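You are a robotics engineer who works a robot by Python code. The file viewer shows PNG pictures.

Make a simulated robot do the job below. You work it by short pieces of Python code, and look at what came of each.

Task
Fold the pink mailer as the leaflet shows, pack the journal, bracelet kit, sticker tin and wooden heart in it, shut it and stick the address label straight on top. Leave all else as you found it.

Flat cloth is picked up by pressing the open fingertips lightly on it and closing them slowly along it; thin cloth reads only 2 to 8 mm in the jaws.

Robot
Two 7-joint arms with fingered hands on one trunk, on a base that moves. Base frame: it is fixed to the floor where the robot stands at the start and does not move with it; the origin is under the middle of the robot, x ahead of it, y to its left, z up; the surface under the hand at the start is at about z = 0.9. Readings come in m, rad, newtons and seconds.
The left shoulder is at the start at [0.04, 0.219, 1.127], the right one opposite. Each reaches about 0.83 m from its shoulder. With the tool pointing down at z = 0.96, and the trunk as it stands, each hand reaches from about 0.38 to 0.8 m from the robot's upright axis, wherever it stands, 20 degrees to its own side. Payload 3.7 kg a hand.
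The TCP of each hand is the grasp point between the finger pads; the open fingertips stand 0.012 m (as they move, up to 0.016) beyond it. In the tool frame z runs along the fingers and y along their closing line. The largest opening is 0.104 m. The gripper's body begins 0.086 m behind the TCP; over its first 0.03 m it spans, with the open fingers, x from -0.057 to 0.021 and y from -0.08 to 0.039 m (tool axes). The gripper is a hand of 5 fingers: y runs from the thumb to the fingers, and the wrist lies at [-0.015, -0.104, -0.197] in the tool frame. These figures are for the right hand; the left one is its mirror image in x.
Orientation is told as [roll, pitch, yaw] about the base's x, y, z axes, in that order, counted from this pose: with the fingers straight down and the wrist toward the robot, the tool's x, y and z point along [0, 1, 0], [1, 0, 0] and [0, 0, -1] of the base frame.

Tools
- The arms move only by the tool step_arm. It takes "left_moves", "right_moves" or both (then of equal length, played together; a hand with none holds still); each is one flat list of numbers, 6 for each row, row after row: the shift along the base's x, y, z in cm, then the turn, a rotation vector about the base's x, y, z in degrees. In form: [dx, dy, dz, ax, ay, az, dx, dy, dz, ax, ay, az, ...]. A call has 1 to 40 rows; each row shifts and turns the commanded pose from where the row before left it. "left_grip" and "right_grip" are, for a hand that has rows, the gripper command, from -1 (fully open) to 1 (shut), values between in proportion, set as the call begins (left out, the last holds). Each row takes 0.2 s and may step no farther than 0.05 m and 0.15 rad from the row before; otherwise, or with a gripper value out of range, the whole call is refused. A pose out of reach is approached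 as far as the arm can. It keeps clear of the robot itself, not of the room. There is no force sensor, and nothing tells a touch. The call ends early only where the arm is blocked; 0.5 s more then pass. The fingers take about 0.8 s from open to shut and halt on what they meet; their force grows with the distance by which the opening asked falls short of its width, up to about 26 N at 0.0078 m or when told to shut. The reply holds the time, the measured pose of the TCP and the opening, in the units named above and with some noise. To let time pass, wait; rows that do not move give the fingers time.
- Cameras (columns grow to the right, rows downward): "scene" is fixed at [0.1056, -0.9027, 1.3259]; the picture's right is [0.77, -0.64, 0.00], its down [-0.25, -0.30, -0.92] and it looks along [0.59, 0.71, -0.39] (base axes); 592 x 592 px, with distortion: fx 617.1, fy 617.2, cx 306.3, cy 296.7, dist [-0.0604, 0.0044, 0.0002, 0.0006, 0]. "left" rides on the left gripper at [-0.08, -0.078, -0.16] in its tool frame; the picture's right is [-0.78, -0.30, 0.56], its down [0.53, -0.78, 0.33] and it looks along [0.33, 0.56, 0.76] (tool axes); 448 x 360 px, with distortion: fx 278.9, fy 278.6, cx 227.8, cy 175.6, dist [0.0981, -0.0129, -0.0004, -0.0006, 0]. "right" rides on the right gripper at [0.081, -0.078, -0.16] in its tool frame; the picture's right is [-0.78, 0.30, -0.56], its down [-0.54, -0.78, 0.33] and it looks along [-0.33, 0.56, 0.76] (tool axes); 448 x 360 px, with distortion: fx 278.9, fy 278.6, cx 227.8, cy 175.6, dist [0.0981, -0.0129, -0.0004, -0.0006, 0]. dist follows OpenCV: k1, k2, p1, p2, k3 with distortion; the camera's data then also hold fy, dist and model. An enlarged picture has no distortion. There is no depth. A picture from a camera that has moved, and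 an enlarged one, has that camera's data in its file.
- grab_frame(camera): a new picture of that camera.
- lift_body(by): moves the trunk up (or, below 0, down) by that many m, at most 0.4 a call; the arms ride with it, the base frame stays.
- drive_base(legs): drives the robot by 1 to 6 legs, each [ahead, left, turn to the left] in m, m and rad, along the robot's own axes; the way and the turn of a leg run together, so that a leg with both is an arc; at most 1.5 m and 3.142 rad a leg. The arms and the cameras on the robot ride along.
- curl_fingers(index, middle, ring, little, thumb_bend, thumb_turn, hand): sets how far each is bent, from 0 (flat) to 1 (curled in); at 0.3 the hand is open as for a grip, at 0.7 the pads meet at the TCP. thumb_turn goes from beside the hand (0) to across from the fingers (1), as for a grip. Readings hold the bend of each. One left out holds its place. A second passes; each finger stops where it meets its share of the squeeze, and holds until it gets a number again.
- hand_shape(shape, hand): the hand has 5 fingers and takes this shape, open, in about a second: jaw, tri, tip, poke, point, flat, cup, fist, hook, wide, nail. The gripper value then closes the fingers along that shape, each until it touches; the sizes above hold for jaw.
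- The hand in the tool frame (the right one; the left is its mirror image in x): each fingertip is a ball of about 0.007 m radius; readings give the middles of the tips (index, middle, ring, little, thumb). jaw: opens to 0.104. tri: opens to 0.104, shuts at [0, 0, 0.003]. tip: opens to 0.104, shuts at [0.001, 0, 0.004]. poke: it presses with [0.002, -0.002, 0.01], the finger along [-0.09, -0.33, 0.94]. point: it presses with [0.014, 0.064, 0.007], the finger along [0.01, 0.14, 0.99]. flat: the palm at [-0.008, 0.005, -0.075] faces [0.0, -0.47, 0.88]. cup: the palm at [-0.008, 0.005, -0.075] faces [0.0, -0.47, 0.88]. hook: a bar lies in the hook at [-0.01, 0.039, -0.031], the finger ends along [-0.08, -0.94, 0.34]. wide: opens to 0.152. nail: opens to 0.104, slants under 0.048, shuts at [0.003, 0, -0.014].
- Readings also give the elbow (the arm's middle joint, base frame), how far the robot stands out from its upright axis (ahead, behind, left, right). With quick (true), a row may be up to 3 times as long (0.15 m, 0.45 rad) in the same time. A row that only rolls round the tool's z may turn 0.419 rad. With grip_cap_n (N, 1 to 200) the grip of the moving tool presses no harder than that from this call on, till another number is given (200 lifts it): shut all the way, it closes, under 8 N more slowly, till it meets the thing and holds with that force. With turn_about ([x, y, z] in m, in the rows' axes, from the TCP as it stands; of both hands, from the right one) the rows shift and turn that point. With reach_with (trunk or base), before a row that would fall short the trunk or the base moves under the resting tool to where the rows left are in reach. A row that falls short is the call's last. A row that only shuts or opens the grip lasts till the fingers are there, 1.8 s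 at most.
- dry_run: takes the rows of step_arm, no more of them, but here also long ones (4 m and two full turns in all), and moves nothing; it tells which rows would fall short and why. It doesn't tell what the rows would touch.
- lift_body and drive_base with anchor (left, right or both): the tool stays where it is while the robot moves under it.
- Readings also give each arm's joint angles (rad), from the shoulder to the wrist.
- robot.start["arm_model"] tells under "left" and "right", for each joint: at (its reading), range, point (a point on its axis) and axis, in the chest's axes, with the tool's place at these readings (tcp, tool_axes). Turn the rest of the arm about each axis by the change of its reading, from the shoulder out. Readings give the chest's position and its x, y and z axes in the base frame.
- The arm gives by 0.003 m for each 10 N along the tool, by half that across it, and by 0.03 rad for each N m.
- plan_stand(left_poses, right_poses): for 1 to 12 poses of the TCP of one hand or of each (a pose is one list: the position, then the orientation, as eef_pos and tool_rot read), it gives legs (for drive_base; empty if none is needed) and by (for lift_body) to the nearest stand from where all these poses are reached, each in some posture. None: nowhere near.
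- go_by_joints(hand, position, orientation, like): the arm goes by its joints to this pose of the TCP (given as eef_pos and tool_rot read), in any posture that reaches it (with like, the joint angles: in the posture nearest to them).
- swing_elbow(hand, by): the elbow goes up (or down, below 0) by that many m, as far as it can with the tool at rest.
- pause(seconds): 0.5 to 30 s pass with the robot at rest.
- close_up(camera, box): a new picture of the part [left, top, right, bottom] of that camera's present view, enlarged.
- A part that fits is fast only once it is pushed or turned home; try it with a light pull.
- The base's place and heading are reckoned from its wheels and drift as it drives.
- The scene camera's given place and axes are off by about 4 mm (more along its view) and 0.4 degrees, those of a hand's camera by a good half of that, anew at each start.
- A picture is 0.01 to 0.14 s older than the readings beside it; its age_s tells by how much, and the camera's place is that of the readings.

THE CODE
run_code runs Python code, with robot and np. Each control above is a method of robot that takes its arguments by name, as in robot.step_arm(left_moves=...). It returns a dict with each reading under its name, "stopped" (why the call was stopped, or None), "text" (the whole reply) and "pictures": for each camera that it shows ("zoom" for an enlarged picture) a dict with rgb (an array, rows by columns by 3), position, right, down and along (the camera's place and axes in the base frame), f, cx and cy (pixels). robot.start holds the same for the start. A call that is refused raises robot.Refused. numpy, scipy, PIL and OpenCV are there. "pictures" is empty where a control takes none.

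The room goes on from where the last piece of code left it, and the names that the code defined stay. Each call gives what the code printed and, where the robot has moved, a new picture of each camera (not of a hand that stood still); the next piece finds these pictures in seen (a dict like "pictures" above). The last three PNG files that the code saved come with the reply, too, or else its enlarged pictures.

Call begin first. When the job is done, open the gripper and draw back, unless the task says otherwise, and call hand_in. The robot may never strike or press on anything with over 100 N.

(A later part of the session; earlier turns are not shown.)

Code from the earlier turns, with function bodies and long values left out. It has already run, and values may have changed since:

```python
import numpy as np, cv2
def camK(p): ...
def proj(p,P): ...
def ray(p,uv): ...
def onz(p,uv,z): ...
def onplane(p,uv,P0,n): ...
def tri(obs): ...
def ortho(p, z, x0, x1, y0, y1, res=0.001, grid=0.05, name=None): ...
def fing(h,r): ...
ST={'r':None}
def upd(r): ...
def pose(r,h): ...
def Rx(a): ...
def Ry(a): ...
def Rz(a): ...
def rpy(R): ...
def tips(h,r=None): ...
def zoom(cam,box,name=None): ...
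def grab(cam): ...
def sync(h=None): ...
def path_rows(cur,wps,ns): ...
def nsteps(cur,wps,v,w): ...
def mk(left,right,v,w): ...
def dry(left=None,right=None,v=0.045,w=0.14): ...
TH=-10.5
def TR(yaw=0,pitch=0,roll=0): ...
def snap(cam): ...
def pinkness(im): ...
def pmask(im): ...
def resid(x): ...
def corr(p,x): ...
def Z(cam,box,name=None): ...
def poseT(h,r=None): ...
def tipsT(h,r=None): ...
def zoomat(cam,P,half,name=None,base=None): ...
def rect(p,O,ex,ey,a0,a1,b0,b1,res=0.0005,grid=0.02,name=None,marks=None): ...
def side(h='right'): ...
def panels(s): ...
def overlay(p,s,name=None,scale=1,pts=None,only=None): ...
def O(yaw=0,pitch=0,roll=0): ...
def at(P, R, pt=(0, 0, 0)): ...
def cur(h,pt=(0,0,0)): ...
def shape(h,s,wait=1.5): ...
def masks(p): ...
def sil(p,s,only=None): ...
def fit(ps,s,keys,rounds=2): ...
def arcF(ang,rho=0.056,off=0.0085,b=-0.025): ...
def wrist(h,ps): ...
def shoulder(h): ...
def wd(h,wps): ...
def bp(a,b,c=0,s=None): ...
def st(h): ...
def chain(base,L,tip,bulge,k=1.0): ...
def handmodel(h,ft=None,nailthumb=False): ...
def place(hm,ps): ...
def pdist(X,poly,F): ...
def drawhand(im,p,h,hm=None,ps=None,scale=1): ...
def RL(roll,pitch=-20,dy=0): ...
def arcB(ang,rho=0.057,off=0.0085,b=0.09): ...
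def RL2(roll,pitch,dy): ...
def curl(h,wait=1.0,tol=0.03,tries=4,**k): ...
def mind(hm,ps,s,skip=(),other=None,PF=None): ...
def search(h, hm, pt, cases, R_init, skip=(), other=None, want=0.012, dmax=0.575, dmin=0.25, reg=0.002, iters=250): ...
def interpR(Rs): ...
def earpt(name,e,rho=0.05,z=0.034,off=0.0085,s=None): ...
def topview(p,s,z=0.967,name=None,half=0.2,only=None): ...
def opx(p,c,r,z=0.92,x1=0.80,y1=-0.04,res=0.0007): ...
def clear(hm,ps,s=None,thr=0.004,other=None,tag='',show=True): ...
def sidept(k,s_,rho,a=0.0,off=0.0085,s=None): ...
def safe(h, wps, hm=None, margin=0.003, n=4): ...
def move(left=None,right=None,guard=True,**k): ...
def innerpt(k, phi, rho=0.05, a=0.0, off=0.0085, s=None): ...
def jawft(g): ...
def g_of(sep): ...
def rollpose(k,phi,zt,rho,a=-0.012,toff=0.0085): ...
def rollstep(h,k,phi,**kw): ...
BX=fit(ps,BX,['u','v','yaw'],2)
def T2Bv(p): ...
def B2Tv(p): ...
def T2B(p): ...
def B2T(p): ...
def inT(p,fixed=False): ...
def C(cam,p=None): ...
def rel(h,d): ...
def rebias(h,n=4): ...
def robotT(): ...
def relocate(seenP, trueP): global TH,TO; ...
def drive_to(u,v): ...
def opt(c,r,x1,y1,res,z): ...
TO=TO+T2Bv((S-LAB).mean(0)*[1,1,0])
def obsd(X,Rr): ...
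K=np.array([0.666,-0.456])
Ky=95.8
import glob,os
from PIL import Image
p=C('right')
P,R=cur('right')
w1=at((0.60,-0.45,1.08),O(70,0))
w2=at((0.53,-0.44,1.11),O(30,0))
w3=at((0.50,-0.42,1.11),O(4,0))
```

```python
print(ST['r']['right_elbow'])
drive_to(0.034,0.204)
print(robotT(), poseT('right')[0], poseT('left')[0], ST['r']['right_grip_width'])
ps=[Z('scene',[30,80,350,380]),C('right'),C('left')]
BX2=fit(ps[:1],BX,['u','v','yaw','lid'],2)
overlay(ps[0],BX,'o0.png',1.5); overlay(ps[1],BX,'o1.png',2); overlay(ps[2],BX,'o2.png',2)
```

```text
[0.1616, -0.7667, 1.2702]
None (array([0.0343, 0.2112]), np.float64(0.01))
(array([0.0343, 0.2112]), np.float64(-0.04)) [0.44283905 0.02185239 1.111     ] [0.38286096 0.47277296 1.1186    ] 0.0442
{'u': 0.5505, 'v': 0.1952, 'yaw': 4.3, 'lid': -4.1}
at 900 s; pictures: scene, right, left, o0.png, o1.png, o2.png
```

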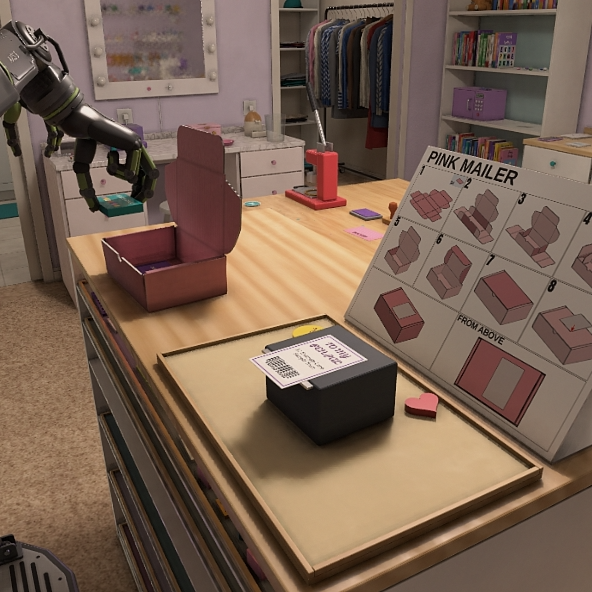

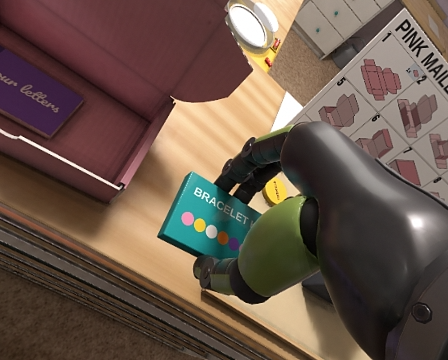

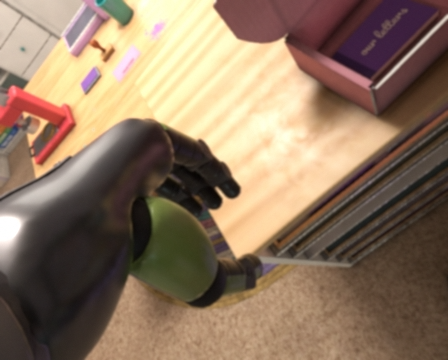

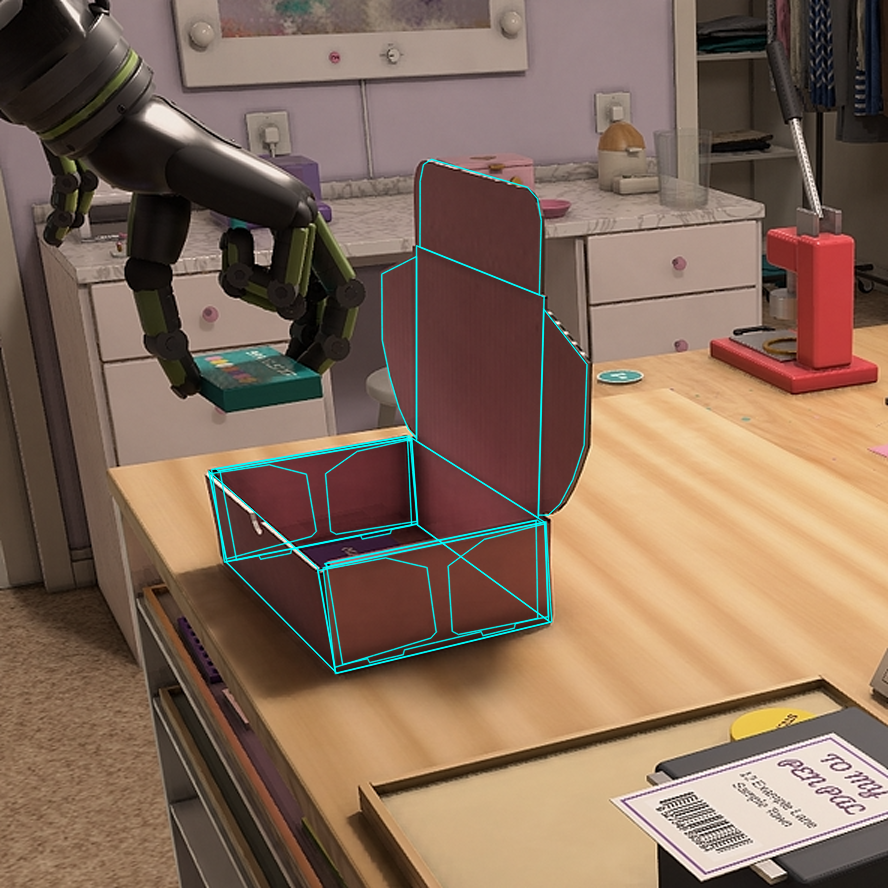

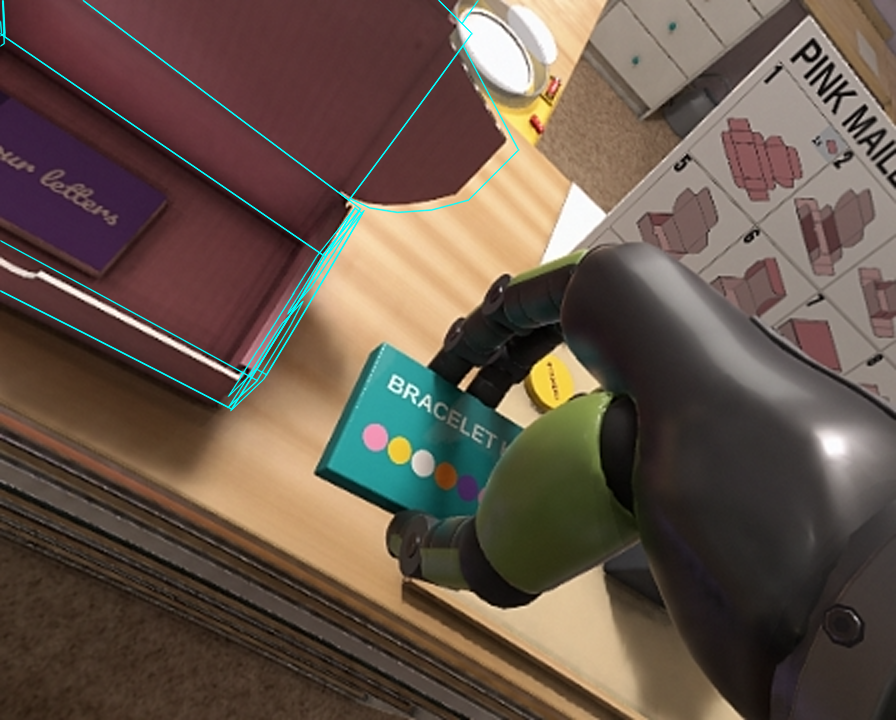

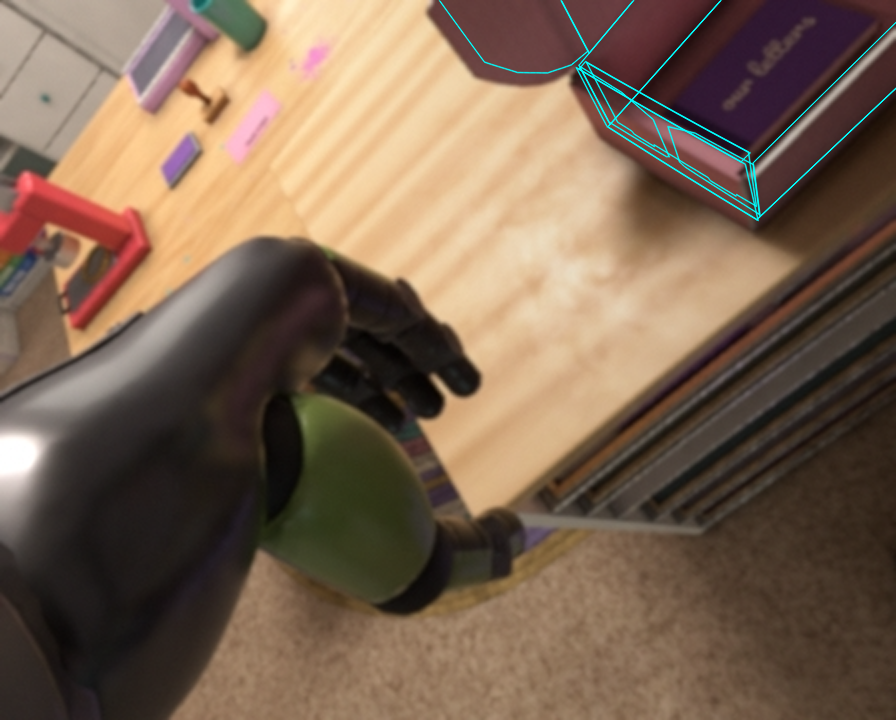

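```python
src={f:open(f).read() for f in sorted(glob.glob('helpers*.py'))}
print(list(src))
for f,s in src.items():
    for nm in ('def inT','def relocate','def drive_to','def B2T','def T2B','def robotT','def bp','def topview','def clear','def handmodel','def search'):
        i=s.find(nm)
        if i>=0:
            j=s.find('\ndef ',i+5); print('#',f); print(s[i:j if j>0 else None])
BX3=fit(ps[1:],BX,['u','v','yaw'],3)
overlay(ps[1],BX3,'o1.png',2); overlay(ps[2],BX3,'o2.png',2)
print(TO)
```

```text
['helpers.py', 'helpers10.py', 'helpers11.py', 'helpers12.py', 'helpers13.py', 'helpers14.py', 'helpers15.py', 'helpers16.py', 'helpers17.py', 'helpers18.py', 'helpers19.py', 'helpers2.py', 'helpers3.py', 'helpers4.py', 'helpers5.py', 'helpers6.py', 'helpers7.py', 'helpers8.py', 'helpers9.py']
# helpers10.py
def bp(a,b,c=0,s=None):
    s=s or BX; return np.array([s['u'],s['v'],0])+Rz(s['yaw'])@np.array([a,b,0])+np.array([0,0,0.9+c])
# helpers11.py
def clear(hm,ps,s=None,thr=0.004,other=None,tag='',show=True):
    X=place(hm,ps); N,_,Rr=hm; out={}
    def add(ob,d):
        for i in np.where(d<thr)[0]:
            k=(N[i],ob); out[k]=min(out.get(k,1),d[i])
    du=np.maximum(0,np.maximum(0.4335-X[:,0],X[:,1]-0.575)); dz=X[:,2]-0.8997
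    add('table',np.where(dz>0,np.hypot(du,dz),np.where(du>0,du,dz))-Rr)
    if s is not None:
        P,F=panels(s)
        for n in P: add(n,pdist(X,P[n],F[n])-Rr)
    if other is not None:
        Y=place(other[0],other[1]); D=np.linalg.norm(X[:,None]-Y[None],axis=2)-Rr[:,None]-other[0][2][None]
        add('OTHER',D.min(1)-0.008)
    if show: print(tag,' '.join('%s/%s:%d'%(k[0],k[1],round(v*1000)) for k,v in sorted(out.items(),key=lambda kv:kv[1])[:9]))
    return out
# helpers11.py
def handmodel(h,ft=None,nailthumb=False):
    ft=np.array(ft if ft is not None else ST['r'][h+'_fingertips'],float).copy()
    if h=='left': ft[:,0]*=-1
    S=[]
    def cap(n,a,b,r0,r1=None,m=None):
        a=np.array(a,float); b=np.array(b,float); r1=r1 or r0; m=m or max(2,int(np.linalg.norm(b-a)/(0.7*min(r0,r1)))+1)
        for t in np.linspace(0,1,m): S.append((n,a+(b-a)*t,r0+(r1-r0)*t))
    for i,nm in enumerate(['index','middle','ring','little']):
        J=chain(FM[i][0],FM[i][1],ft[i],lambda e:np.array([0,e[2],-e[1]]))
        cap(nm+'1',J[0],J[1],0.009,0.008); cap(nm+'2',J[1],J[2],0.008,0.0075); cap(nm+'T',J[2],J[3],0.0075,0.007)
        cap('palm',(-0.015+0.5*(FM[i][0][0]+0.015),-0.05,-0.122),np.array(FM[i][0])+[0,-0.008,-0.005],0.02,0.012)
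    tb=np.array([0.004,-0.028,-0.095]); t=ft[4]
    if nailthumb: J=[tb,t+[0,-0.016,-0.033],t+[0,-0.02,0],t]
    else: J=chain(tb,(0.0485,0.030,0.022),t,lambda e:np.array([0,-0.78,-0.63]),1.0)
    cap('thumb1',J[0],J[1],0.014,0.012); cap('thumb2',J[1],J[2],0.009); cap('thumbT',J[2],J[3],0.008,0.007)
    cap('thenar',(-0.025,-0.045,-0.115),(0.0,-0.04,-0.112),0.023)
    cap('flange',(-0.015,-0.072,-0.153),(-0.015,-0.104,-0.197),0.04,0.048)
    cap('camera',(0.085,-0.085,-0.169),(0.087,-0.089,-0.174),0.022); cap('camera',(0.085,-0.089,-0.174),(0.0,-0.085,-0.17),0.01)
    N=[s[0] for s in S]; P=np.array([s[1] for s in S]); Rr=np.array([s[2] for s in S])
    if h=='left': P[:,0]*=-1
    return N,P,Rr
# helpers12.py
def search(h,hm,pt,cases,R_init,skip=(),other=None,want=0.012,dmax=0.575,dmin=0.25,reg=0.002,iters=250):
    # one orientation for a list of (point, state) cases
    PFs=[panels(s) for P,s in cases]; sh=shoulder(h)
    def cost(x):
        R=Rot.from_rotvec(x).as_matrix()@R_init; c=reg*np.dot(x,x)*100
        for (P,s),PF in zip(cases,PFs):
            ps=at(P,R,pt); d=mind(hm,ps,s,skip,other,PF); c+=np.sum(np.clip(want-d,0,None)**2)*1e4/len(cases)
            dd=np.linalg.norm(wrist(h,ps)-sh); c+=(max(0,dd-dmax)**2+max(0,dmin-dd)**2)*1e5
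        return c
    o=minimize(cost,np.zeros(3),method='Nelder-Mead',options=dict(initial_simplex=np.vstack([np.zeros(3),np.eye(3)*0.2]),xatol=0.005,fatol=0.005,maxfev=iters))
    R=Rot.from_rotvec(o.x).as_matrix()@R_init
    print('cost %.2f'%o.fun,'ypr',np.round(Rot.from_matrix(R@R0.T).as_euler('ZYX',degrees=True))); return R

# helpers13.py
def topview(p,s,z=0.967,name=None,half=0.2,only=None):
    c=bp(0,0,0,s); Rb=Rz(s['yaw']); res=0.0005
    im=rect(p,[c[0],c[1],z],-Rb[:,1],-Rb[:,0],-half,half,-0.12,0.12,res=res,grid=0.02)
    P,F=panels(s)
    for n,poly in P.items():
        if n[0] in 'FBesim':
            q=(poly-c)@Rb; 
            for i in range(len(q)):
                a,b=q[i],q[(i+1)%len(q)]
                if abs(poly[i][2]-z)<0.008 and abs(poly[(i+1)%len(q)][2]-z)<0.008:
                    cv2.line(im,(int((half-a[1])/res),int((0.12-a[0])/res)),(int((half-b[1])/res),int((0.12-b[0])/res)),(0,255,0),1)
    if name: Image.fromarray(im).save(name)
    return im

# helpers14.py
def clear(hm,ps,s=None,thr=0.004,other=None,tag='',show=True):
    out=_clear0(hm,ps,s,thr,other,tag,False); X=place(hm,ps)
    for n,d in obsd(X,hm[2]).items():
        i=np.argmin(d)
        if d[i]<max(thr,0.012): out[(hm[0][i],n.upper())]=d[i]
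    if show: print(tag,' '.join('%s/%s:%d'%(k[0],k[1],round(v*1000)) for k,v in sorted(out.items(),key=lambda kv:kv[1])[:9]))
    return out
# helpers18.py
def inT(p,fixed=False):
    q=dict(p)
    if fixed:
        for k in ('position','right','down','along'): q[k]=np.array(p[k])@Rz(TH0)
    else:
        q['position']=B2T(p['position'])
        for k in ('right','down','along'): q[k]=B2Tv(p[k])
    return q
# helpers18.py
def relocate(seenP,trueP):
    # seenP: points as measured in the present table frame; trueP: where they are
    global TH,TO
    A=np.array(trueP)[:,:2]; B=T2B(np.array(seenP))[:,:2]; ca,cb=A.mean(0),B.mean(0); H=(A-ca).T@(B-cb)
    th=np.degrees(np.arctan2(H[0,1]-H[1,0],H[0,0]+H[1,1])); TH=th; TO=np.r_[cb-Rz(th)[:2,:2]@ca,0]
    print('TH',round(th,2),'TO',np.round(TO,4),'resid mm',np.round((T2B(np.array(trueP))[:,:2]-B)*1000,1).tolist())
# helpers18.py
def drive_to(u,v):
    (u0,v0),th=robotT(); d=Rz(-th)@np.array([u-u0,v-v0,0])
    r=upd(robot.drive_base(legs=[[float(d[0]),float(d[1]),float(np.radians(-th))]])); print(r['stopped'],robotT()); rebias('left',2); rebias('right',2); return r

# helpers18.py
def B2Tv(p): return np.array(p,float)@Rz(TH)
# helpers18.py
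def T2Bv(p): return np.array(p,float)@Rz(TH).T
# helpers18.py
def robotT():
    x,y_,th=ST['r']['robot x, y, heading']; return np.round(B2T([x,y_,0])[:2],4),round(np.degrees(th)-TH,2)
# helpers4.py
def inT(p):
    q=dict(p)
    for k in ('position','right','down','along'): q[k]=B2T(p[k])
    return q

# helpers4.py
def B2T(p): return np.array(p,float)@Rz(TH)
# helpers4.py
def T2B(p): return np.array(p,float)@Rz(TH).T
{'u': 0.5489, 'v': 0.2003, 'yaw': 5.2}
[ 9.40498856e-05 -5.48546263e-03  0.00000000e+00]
at 900 s; pictures: o1.png, o2.png
```

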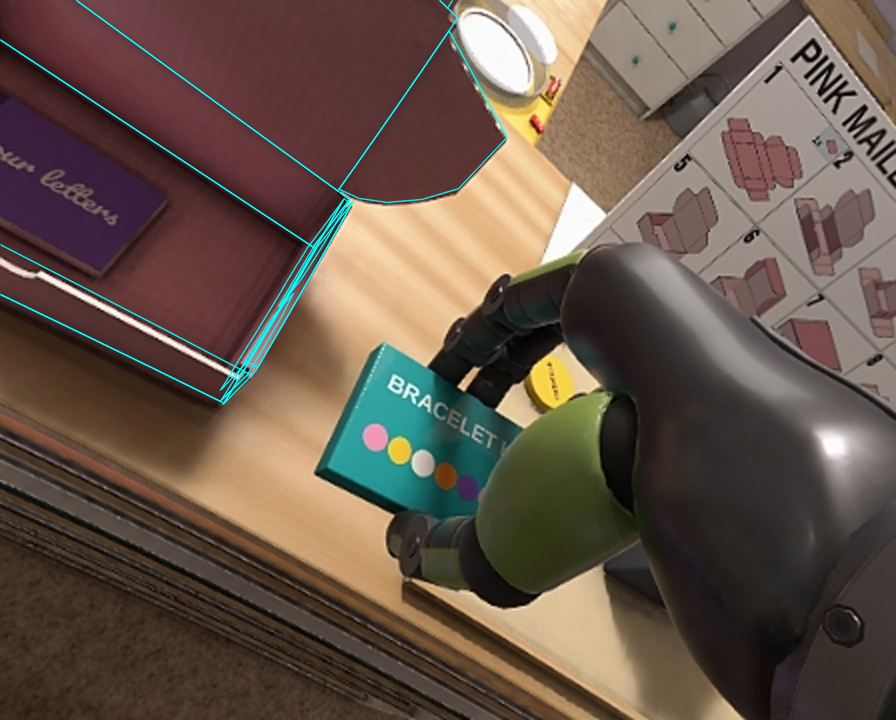

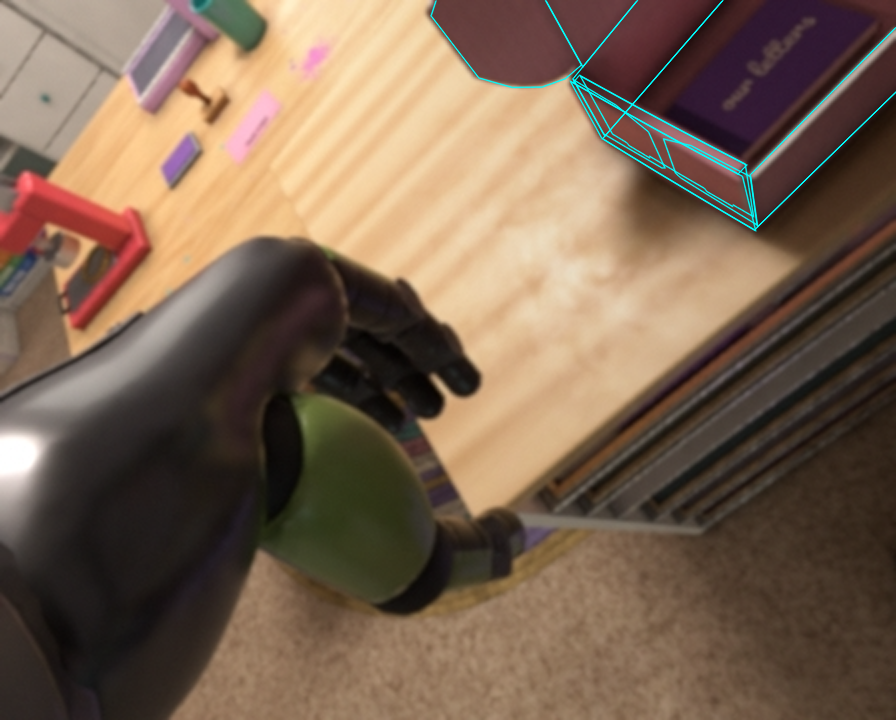

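```python
TO=TO+Rz(TH)@np.array([BX3['u']-BX['u'],BX3['v']-BX['v'],0]); BX['yaw']=4.6
print(TO,robotT())
hm=handmodel('right')
y=BX['yaw']
Wk=[at(bp(-0.03,0.03,0.17),O(y,0)),at(bp(-0.004,0.031,0.10),O(y,0)),at(bp(-0.002,0.031,0.06),O(y,0)),at(bp(-0.002,0.031,0.030),O(y,0))]
for w in Wk: clear(hm,w,BX,0.02)
wd('right',Wk)
move(right=Wk[:2],v=0.025)
p=C('right'); overlay(p,BX,'o1.png',2)
```

```text
[-0.00050569  0.00225342  0.        ] (array([0.0363, 0.2037]), np.float64(-0.04))
 
 
 middle1/lid:17 middle2/lid:17
 middle1/B:15 middle2/B:15 middle1/lid:15 middle2/lid:15 indexT/base:15 middleT/base:16 thumbT/base:17 indexT/table:19 middleT/table:19
  wrist [0.416 0.197 1.267] d 0.408
  wrist [0.442 0.2   1.197] d 0.423
  wrist [0.444 0.2   1.157] d 0.425
  wrist [0.444 0.2   1.127] d 0.428
right err mm [ 1.6  2.4 -1.3] deg [-0.1  0.1 -0.2] q [1.787, 0.269, -1.78, 1.747, 1.094, -1.3, 1.515]
at 903 s; pictures: scene, right, o1.png
```

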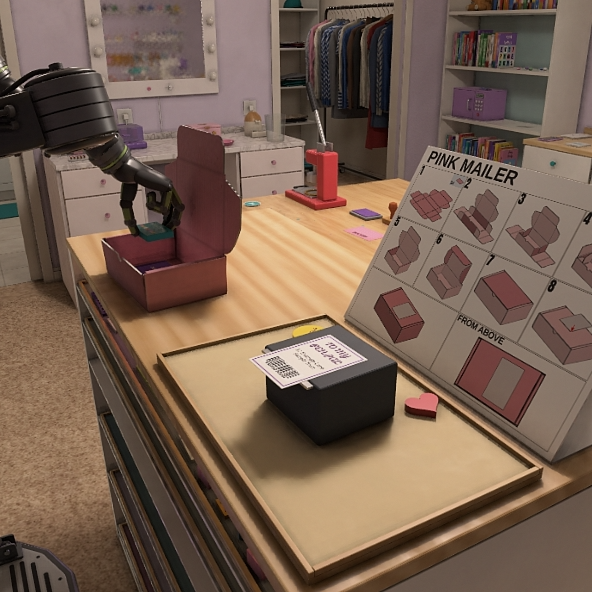

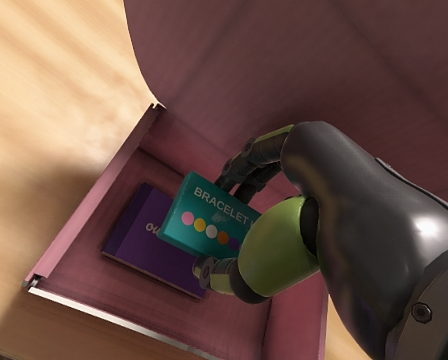

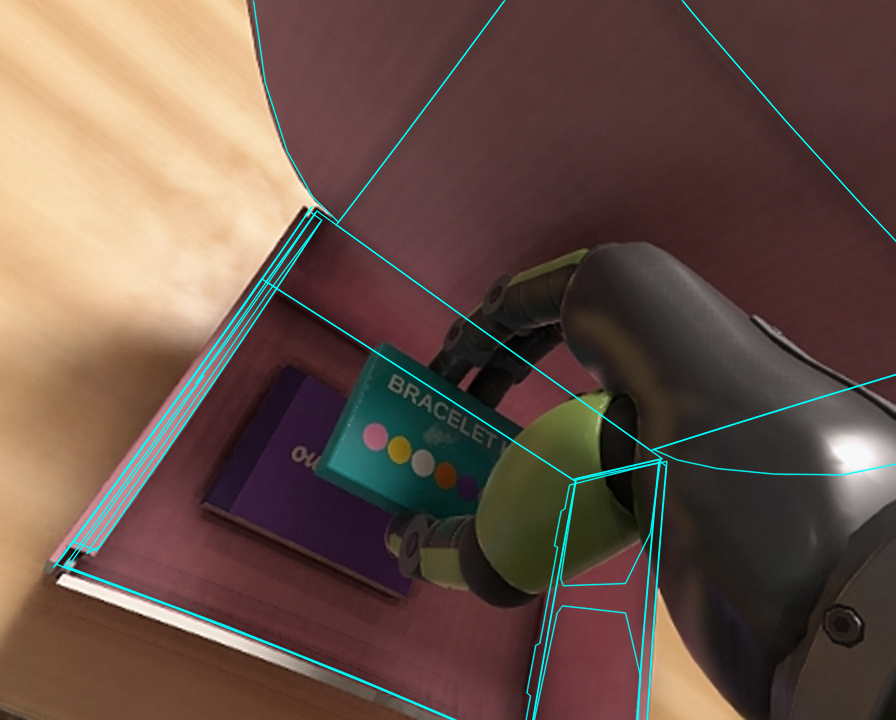

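```python
move(right=Wk[2],v=0.015)
move(right=at(bp(-0.002,0.031,0.0305),O(y,0)),v=0.008,hold=2)
print(poseT('right')[0], ST['r']['right_grip_width'])
p=C('right'); overlay(p,BX,'o1.png',2)
```

```text
right err mm [ 1.1  1.2 -0.7] deg [-0.1  0.1 -0.2] q [1.724, 0.264, -1.812, 1.742, 1.021, -1.272, 1.546]
right err mm [ 0.8  1.9 -0.7] deg [-0.1  0.1 -0.2] q [1.667, 0.253, -1.852, 1.728, 0.949, -1.241, 1.583]
[0.54718552 0.2254382  0.9298    ] 0.0442
at 905 s; pictures: scene, right, o1.png
```

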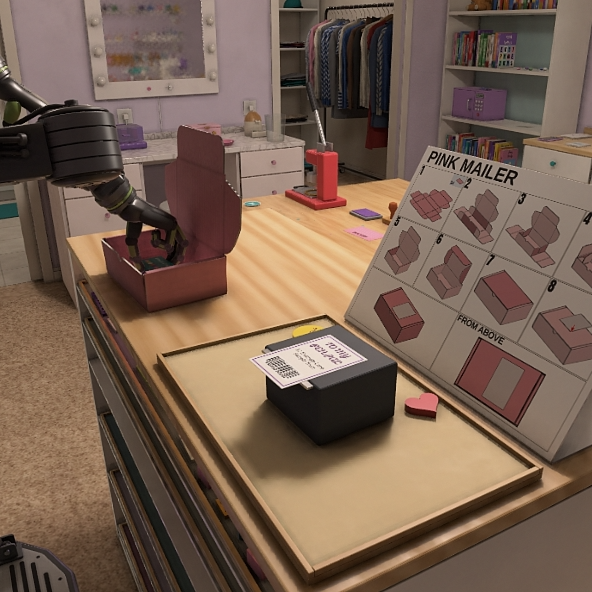

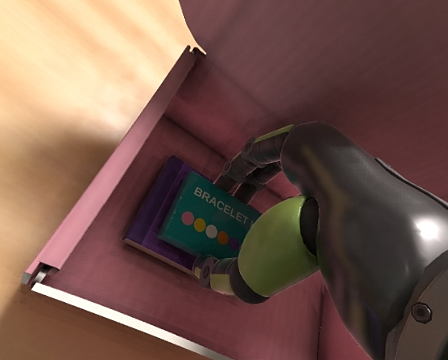

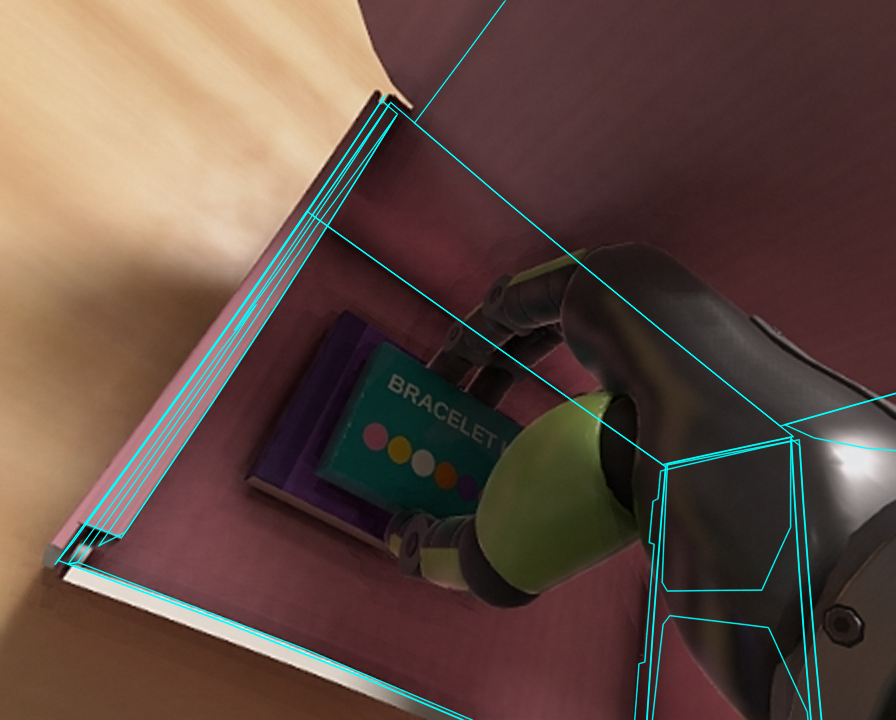

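```python
move(right=at(bp(-0.002,0.031,0.0275),O(y,0)),v=0.005,hold=2)
print(poseT('right')[0])
move(right=rel('right',(0,0,0)),rg=-0.15,hold=6)
print(ST['r']['right_grip_width'])
move(right=[at(bp(-0.006,0.031,0.10),O(y,0)),at(bp(-0.03,0.0,0.17),O(y,0))],v=0.02)
p=C('right'); overlay(p,BX,'o1.png',2)
```

```text
right err mm [ 0.6  1.6 -0.3] deg [-0.1  0.1 -0.2] q [1.662, 0.253, -1.854, 1.728, 0.942, -1.241, 1.587]
[0.54704354 0.22510678 0.9272    ]
right err mm [ 0.5  1.5 -0.3] deg [-0.1  0.1 -0.2] q [1.662, 0.253, -1.854, 1.728, 0.942, -1.241, 1.587]
0.0603
right err mm [ 1.7  0.5 -1.6] deg [-0.1  0.1 -0.2] q [1.929, 0.393, -1.679, 1.864, 1.255, -1.396, 1.443]
at 911 s; pictures: scene, right, o1.png
```

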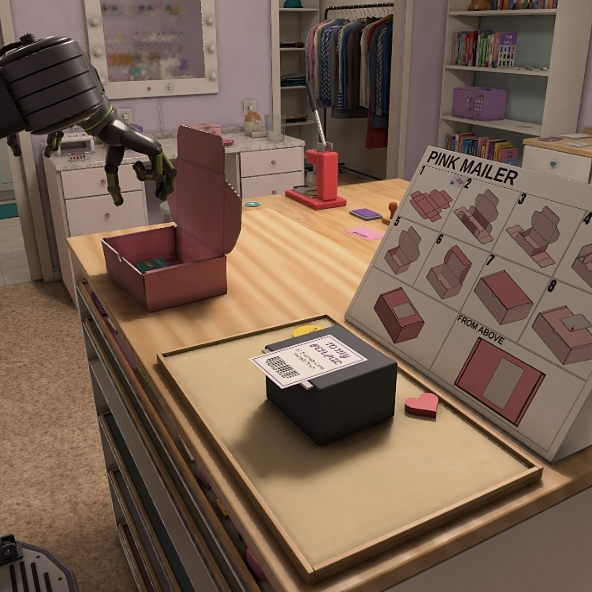

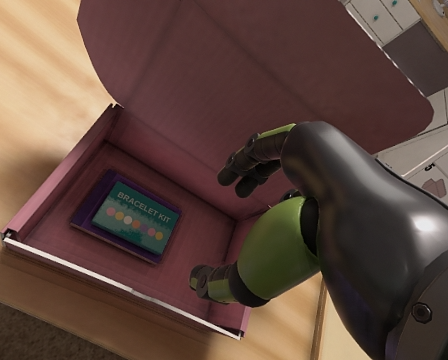

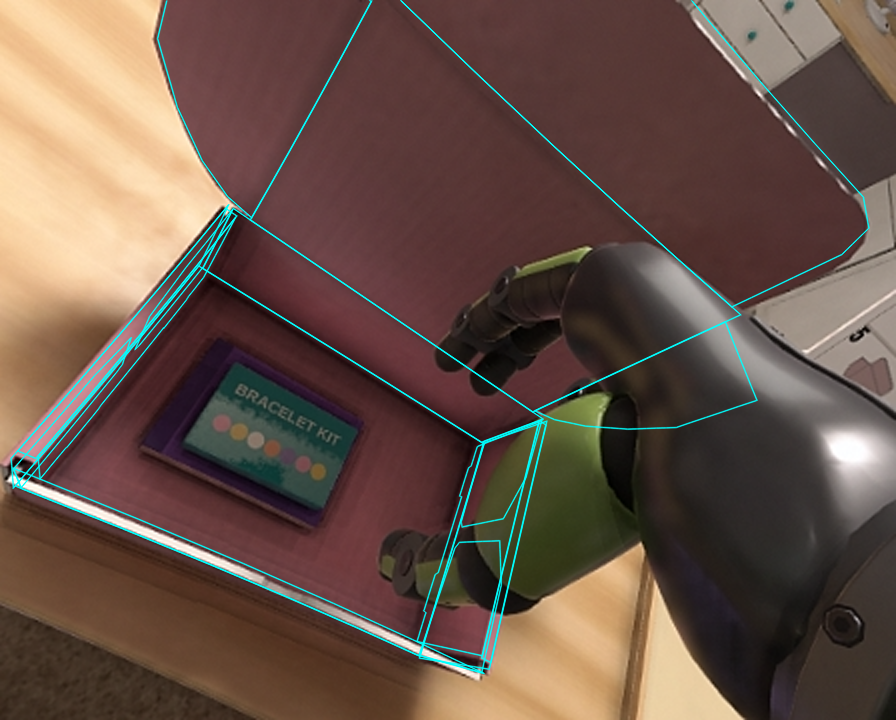

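```python
Wt=[at((0.50,0.05,1.09),O(0,0)),at((0.58,-0.10,1.07),O(0,0)),at((0.655,-0.15,1.0),O(0,0))]
hm=handmodel('right')
for w in Wt: clear(hm,w,BX,0.03)
move(right=Wt,v=0.03,rg=-0.45)
p=C('right'); ortho(p,0.92,0.60,0.76,-0.23,-0.07,0.00025,0.01,'o1.png')
print(ST['r']['right_grip_width'])
```

```text
right err mm [0.9 2.  2.2] deg [ 0.4 -0.1  0. ] q [1.738, 0.958, -1.763, 1.389, 1.372, -0.949, 0.524]
0.0755
at 915 s; pictures: scene, right, o1.png
```

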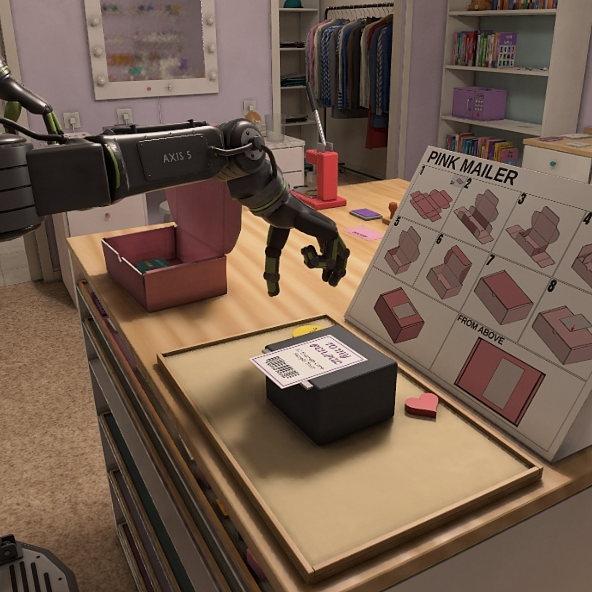

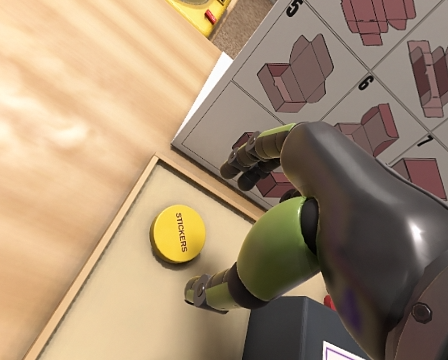

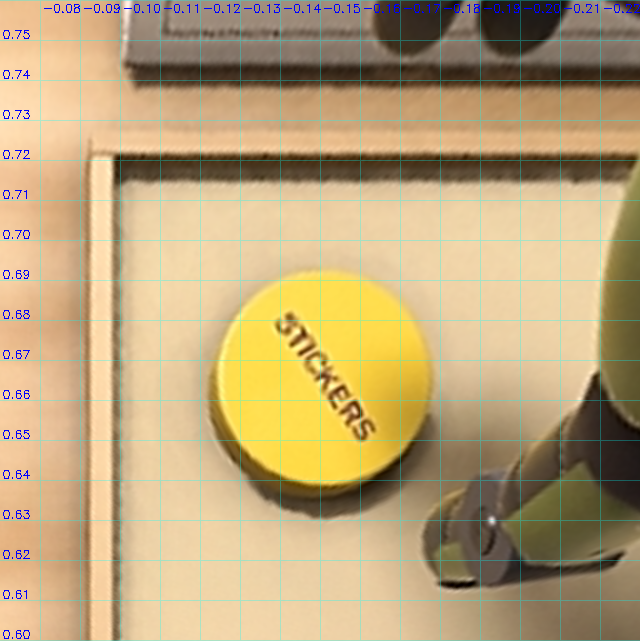

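```python
Tn=np.array([0.6655,-0.1515])
move(right=at((Tn[0],Tn[1]-0.001,0.95),O(0,0)),v=0.015,rg=-0.36,guard=False)
rebias('right')
move(right=at((Tn[0],Tn[1],0.9195),O(0,0)),v=0.008,guard=False,hold=1)
print(np.round(tipsT('right'),4), poseT('right')[0],ST['r']['right_grip_width'])
p=C('right'); Image.fromarray(p['rgb']).resize((896,720)).save('r0.png')
```

```text
right err mm [3.1 1.6 0.7] deg [ 0.4 -0.1  0. ] q [1.628, 0.929, -1.766, 1.326, 1.335, -0.845, 0.524]
right err mm [-0.9 -1.2  1.4] deg [-0.2  0.1  0.1] q [1.569, 0.927, -1.773, 1.325, 1.286, -0.792, 0.555]
[[ 0.706  -0.1438  0.9165]
 [ 0.7065 -0.1609  0.9169]
 [ 0.6577 -0.1773  0.9761]
 [ 0.6565 -0.1895  0.9831]
 [ 0.6212 -0.1529  0.9176]] [ 0.66456188 -0.15270367  0.9209    ] 0.0715
at 919 s; pictures: scene, right, r0.png
```

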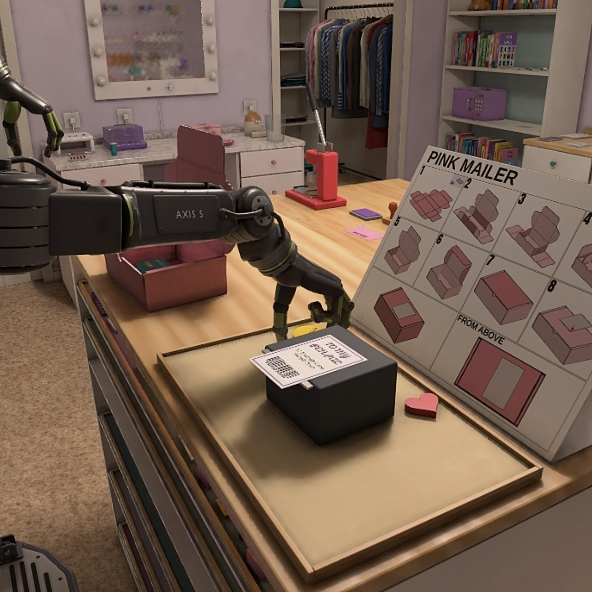

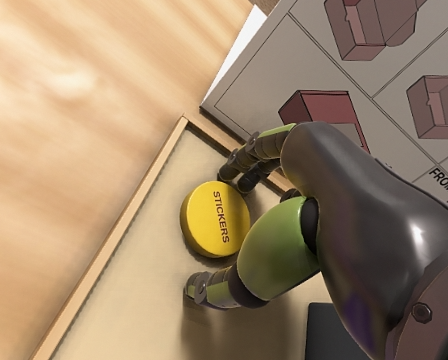

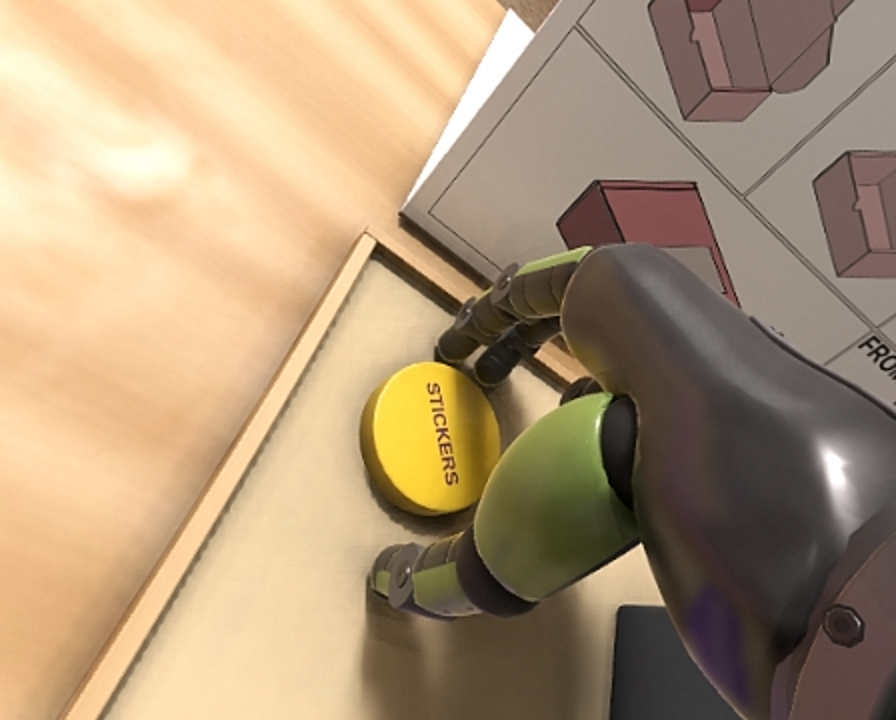

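```python
im=p['rgb'].astype(int); m=((im[...,0]>170)&(im[...,2]<80)&(im[...,1]>140)).astype(np.uint8)
n,lab,stt,cen=cv2.connectedComponentsWithStats(m); k=1+np.argmax(stt[1:,4]); print(cen[k],stt[k])
for z in (0.916,0.92,0.924): print(z,onz(p,cen[k],z))
move(right=at((Tn[0]+0.001,Tn[1]+0.001,0.9185),O(0,0)),v=0.005,guard=False,hold=1)
move(right=rel('right',(0,0,0)),rg=1,grip_cap_n=14,guard=False,hold=7)
print(np.round(tipsT('right'),4), poseT('right')[0],ST['r']['right_grip_width'])
move(right=rel('right',(0,0,0.035)),v=0.008,guard=False,hold=1)
print(ST['r']['right_grip_width'])
p=C('right'); Image.fromarray(p['rgb']).resize((896,720)).save('r0.png')
```

```text
[209.77168308 218.93483357] [ 188  182   44   73 2133]
0.916 [ 0.66183464 -0.14559604  0.916     ]
0.92 [ 0.65986512 -0.1438335   0.92      ]
0.924 [ 0.6578956  -0.14207095  0.924     ]
right err mm [-2.  -1.   1.1] deg [-0.2 -0.2  0.1] q [1.567, 0.923, -1.773, 1.323, 1.281, -0.789, 0.56]
right err mm [-1.6  0.2  0.5] deg [-0.3 -0.2  0.1] q [1.567, 0.92, -1.772, 1.323, 1.278, -0.791, 0.565]
[[ 0.6932 -0.1413  0.9148]
 [ 0.6929 -0.1588  0.915 ]
 [ 0.6581 -0.1752  0.976 ]
 [ 0.6565 -0.186   0.9819]
 [ 0.6317 -0.151   0.916 ]] [ 0.66492934 -0.1502964   0.919     ] 0.0453
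right err mm [-1.8  0.4 -1.5] deg [-0.5 -0.   0.1] q [1.681, 0.929, -1.819, 1.346, 1.346, -0.852, 0.539]
0.0444
at 924 s; pictures: scene, right, r0.png
```

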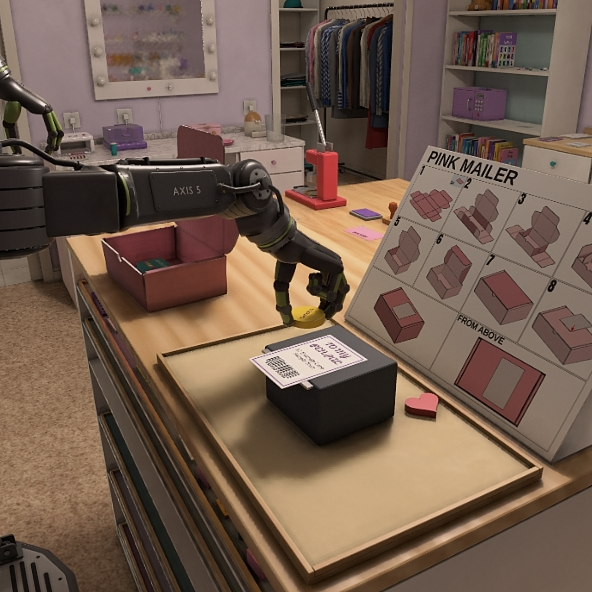

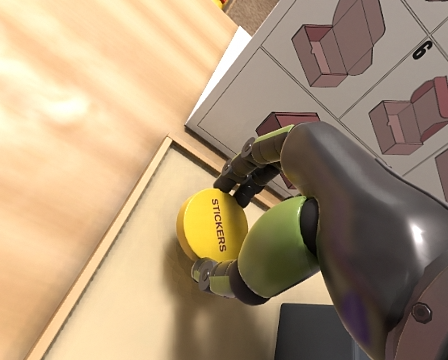

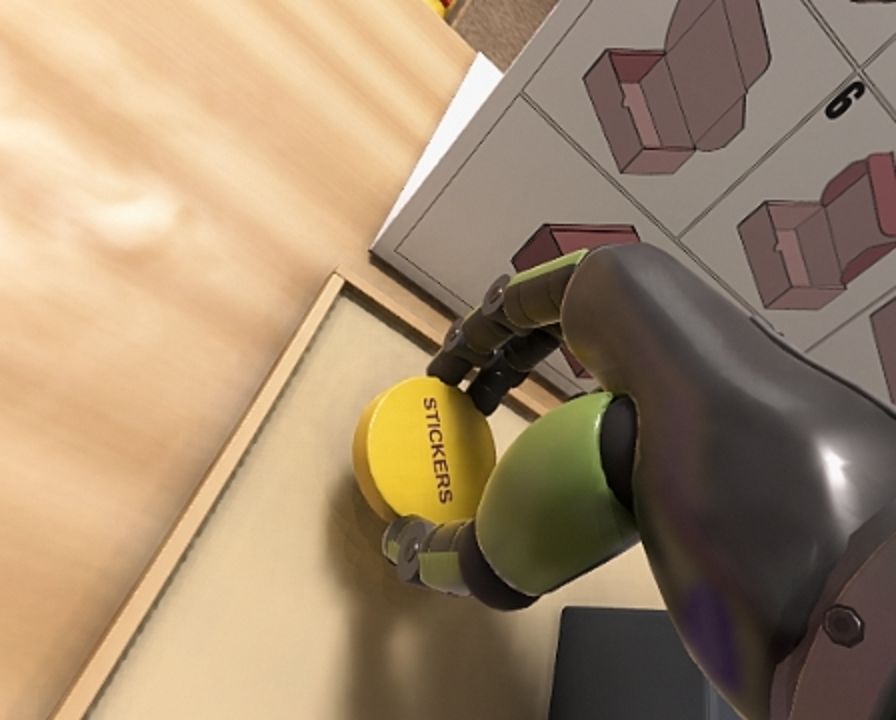

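```python
hm=handmodel('right'); y=BX['yaw']
for yy in (y,y-15,y+15,y+30):
  for bb in (-0.048,):
    for c in (0.05,0.017):
        clear(hm,at(bp(0.0,bb,c),O(yy,0)),BX,0.02,tag='%.0f %.3f %.3f'%(yy,bb,c))
move(right=[at((0.655,-0.145,1.0),O(0,0))],v=0.015,guard=False)
Wt=[at((0.56,-0.06,1.06),O(0,0)),at(bp(-0.04,-0.12,0.16),O(y,0)),at(bp(-0.01,-0.048,0.12),O(y,0))]
for w in Wt: clear(hm,w,BX,0.03)
move(right=Wt,v=0.025)
p=C('right'); overlay(p,BX,'o1.png',2); print(ST['r']['right_grip_width'])
```

```text
5 -0.048 0.050 middle1/lid:16 middle2/lid:16 middle2/B:18 middle1/B:19
5 -0.048 0.017 middleT/base:2 indexT/base:3 thumbT/base:4 middleT/table:6 indexT/table:7 thumbT/table:7 middle2/base:12 little1/mR:13 little1/iR:13
-10 -0.048 0.050 middle1/lid:20 middle2/lid:20
-10 -0.048 0.017 middleT/base:2 indexT/base:3 thumbT/base:4 middleT/table:6 indexT/table:7 thumbT/table:7 middle2/base:12 little1/mR:12 little1/iR:12
20 -0.048 0.050 middle1/lid:15 middle2/lid:15 middle2/B:17 middle1/B:19
20 -0.048 0.017 middleT/base:2 indexT/base:3 thumbT/base:4 middleT/table:6 indexT/table:7 thumbT/table:7 middle2/base:12 middle1/B:13 middle2/B:13
35 -0.048 0.050 middle1/lid:18 middle2/lid:18 middle2/B:20
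35 -0.048 0.017 middleT/base:2 indexT/base:3 thumbT/base:4 middleT/table:6 indexT/table:7 thumbT/table:7 middle2/base:12 little2/mR:14 littleT/mR:14
right err mm [-2.2 -0.7 -0.2] deg [-0.5 -0.1  0.1] q [1.761, 0.963, -1.775, 1.417, 1.36, -0.967, 0.543]
 
 
 
right err mm [-0.7 -0.7 -2.8] deg [-0.6 -0.3  0.1] q [1.847, 0.524, -1.756, 1.899, 1.14, -1.295, 1.386]
0.0442
at 929 s; pictures: scene, right, o1.png
```

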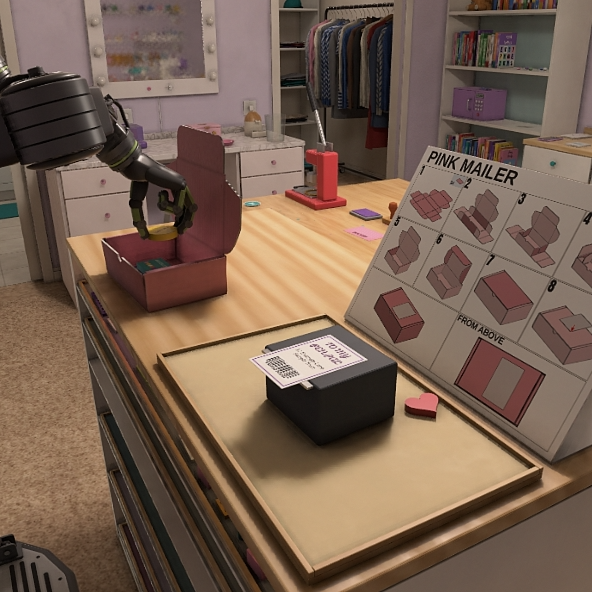

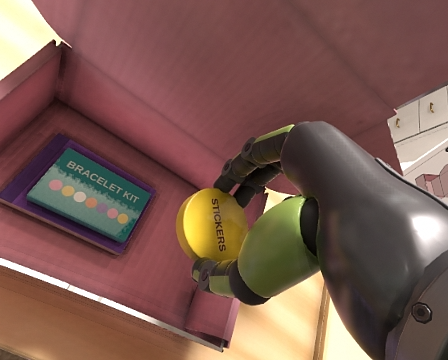

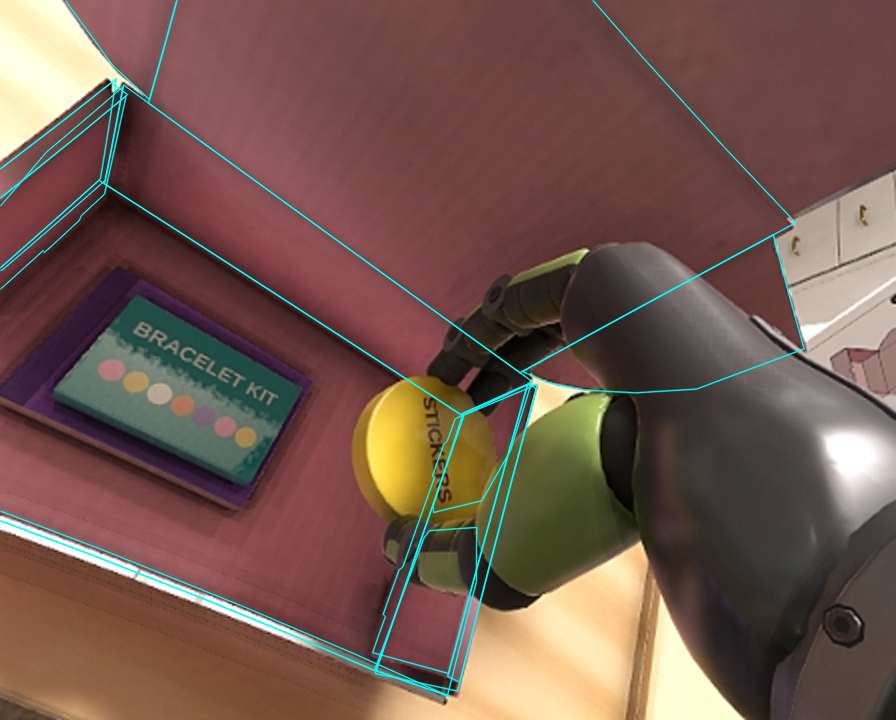

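```python
rebias('right')
move(right=at(bp(0.002,-0.051,0.05),O(y,0)),v=0.015)
move(right=at(bp(0.002,-0.051,0.0165),O(y,0)),v=0.007,hold=2)
print(poseT('right')[0], ST['r']['right_grip_width'])
p=C('right'); overlay(p,BX,'o0.png',2)
move(right=rel('right',(0,0,0)),rg=-0.15,hold=6)
move(right=[at(bp(-0.003,-0.051,0.10),O(y,0)),at(bp(-0.04,-0.06,0.17),O(y,0))],v=0.02)
p=C('right'); overlay(p,BX,'o1.png',2)
```

```text
right err mm [-1.3 -0.5  1. ] deg [0.3 0.2 0.1] q [1.719, 0.513, -1.826, 1.862, 0.991, -1.199, 1.436]
right err mm [ 0.1 -0.1  1.3] deg [0.3 0.1 0.2] q [1.656, 0.504, -1.869, 1.843, 0.906, -1.157, 1.478]
[0.55704895 0.14203915 0.9178    ] 0.0441
right err mm [ 0.1 -0.6  1.3] deg [0.3 0.2 0.2] q [1.656, 0.504, -1.869, 1.843, 0.906, -1.155, 1.478]
right err mm [-1.  -0.8  2.4] deg [0.5 0.1 0.1] q [1.957, 0.599, -1.689, 1.988, 1.274, -1.363, 1.363]
at 939 s; pictures: scene, right, o0.png, o1.png
```

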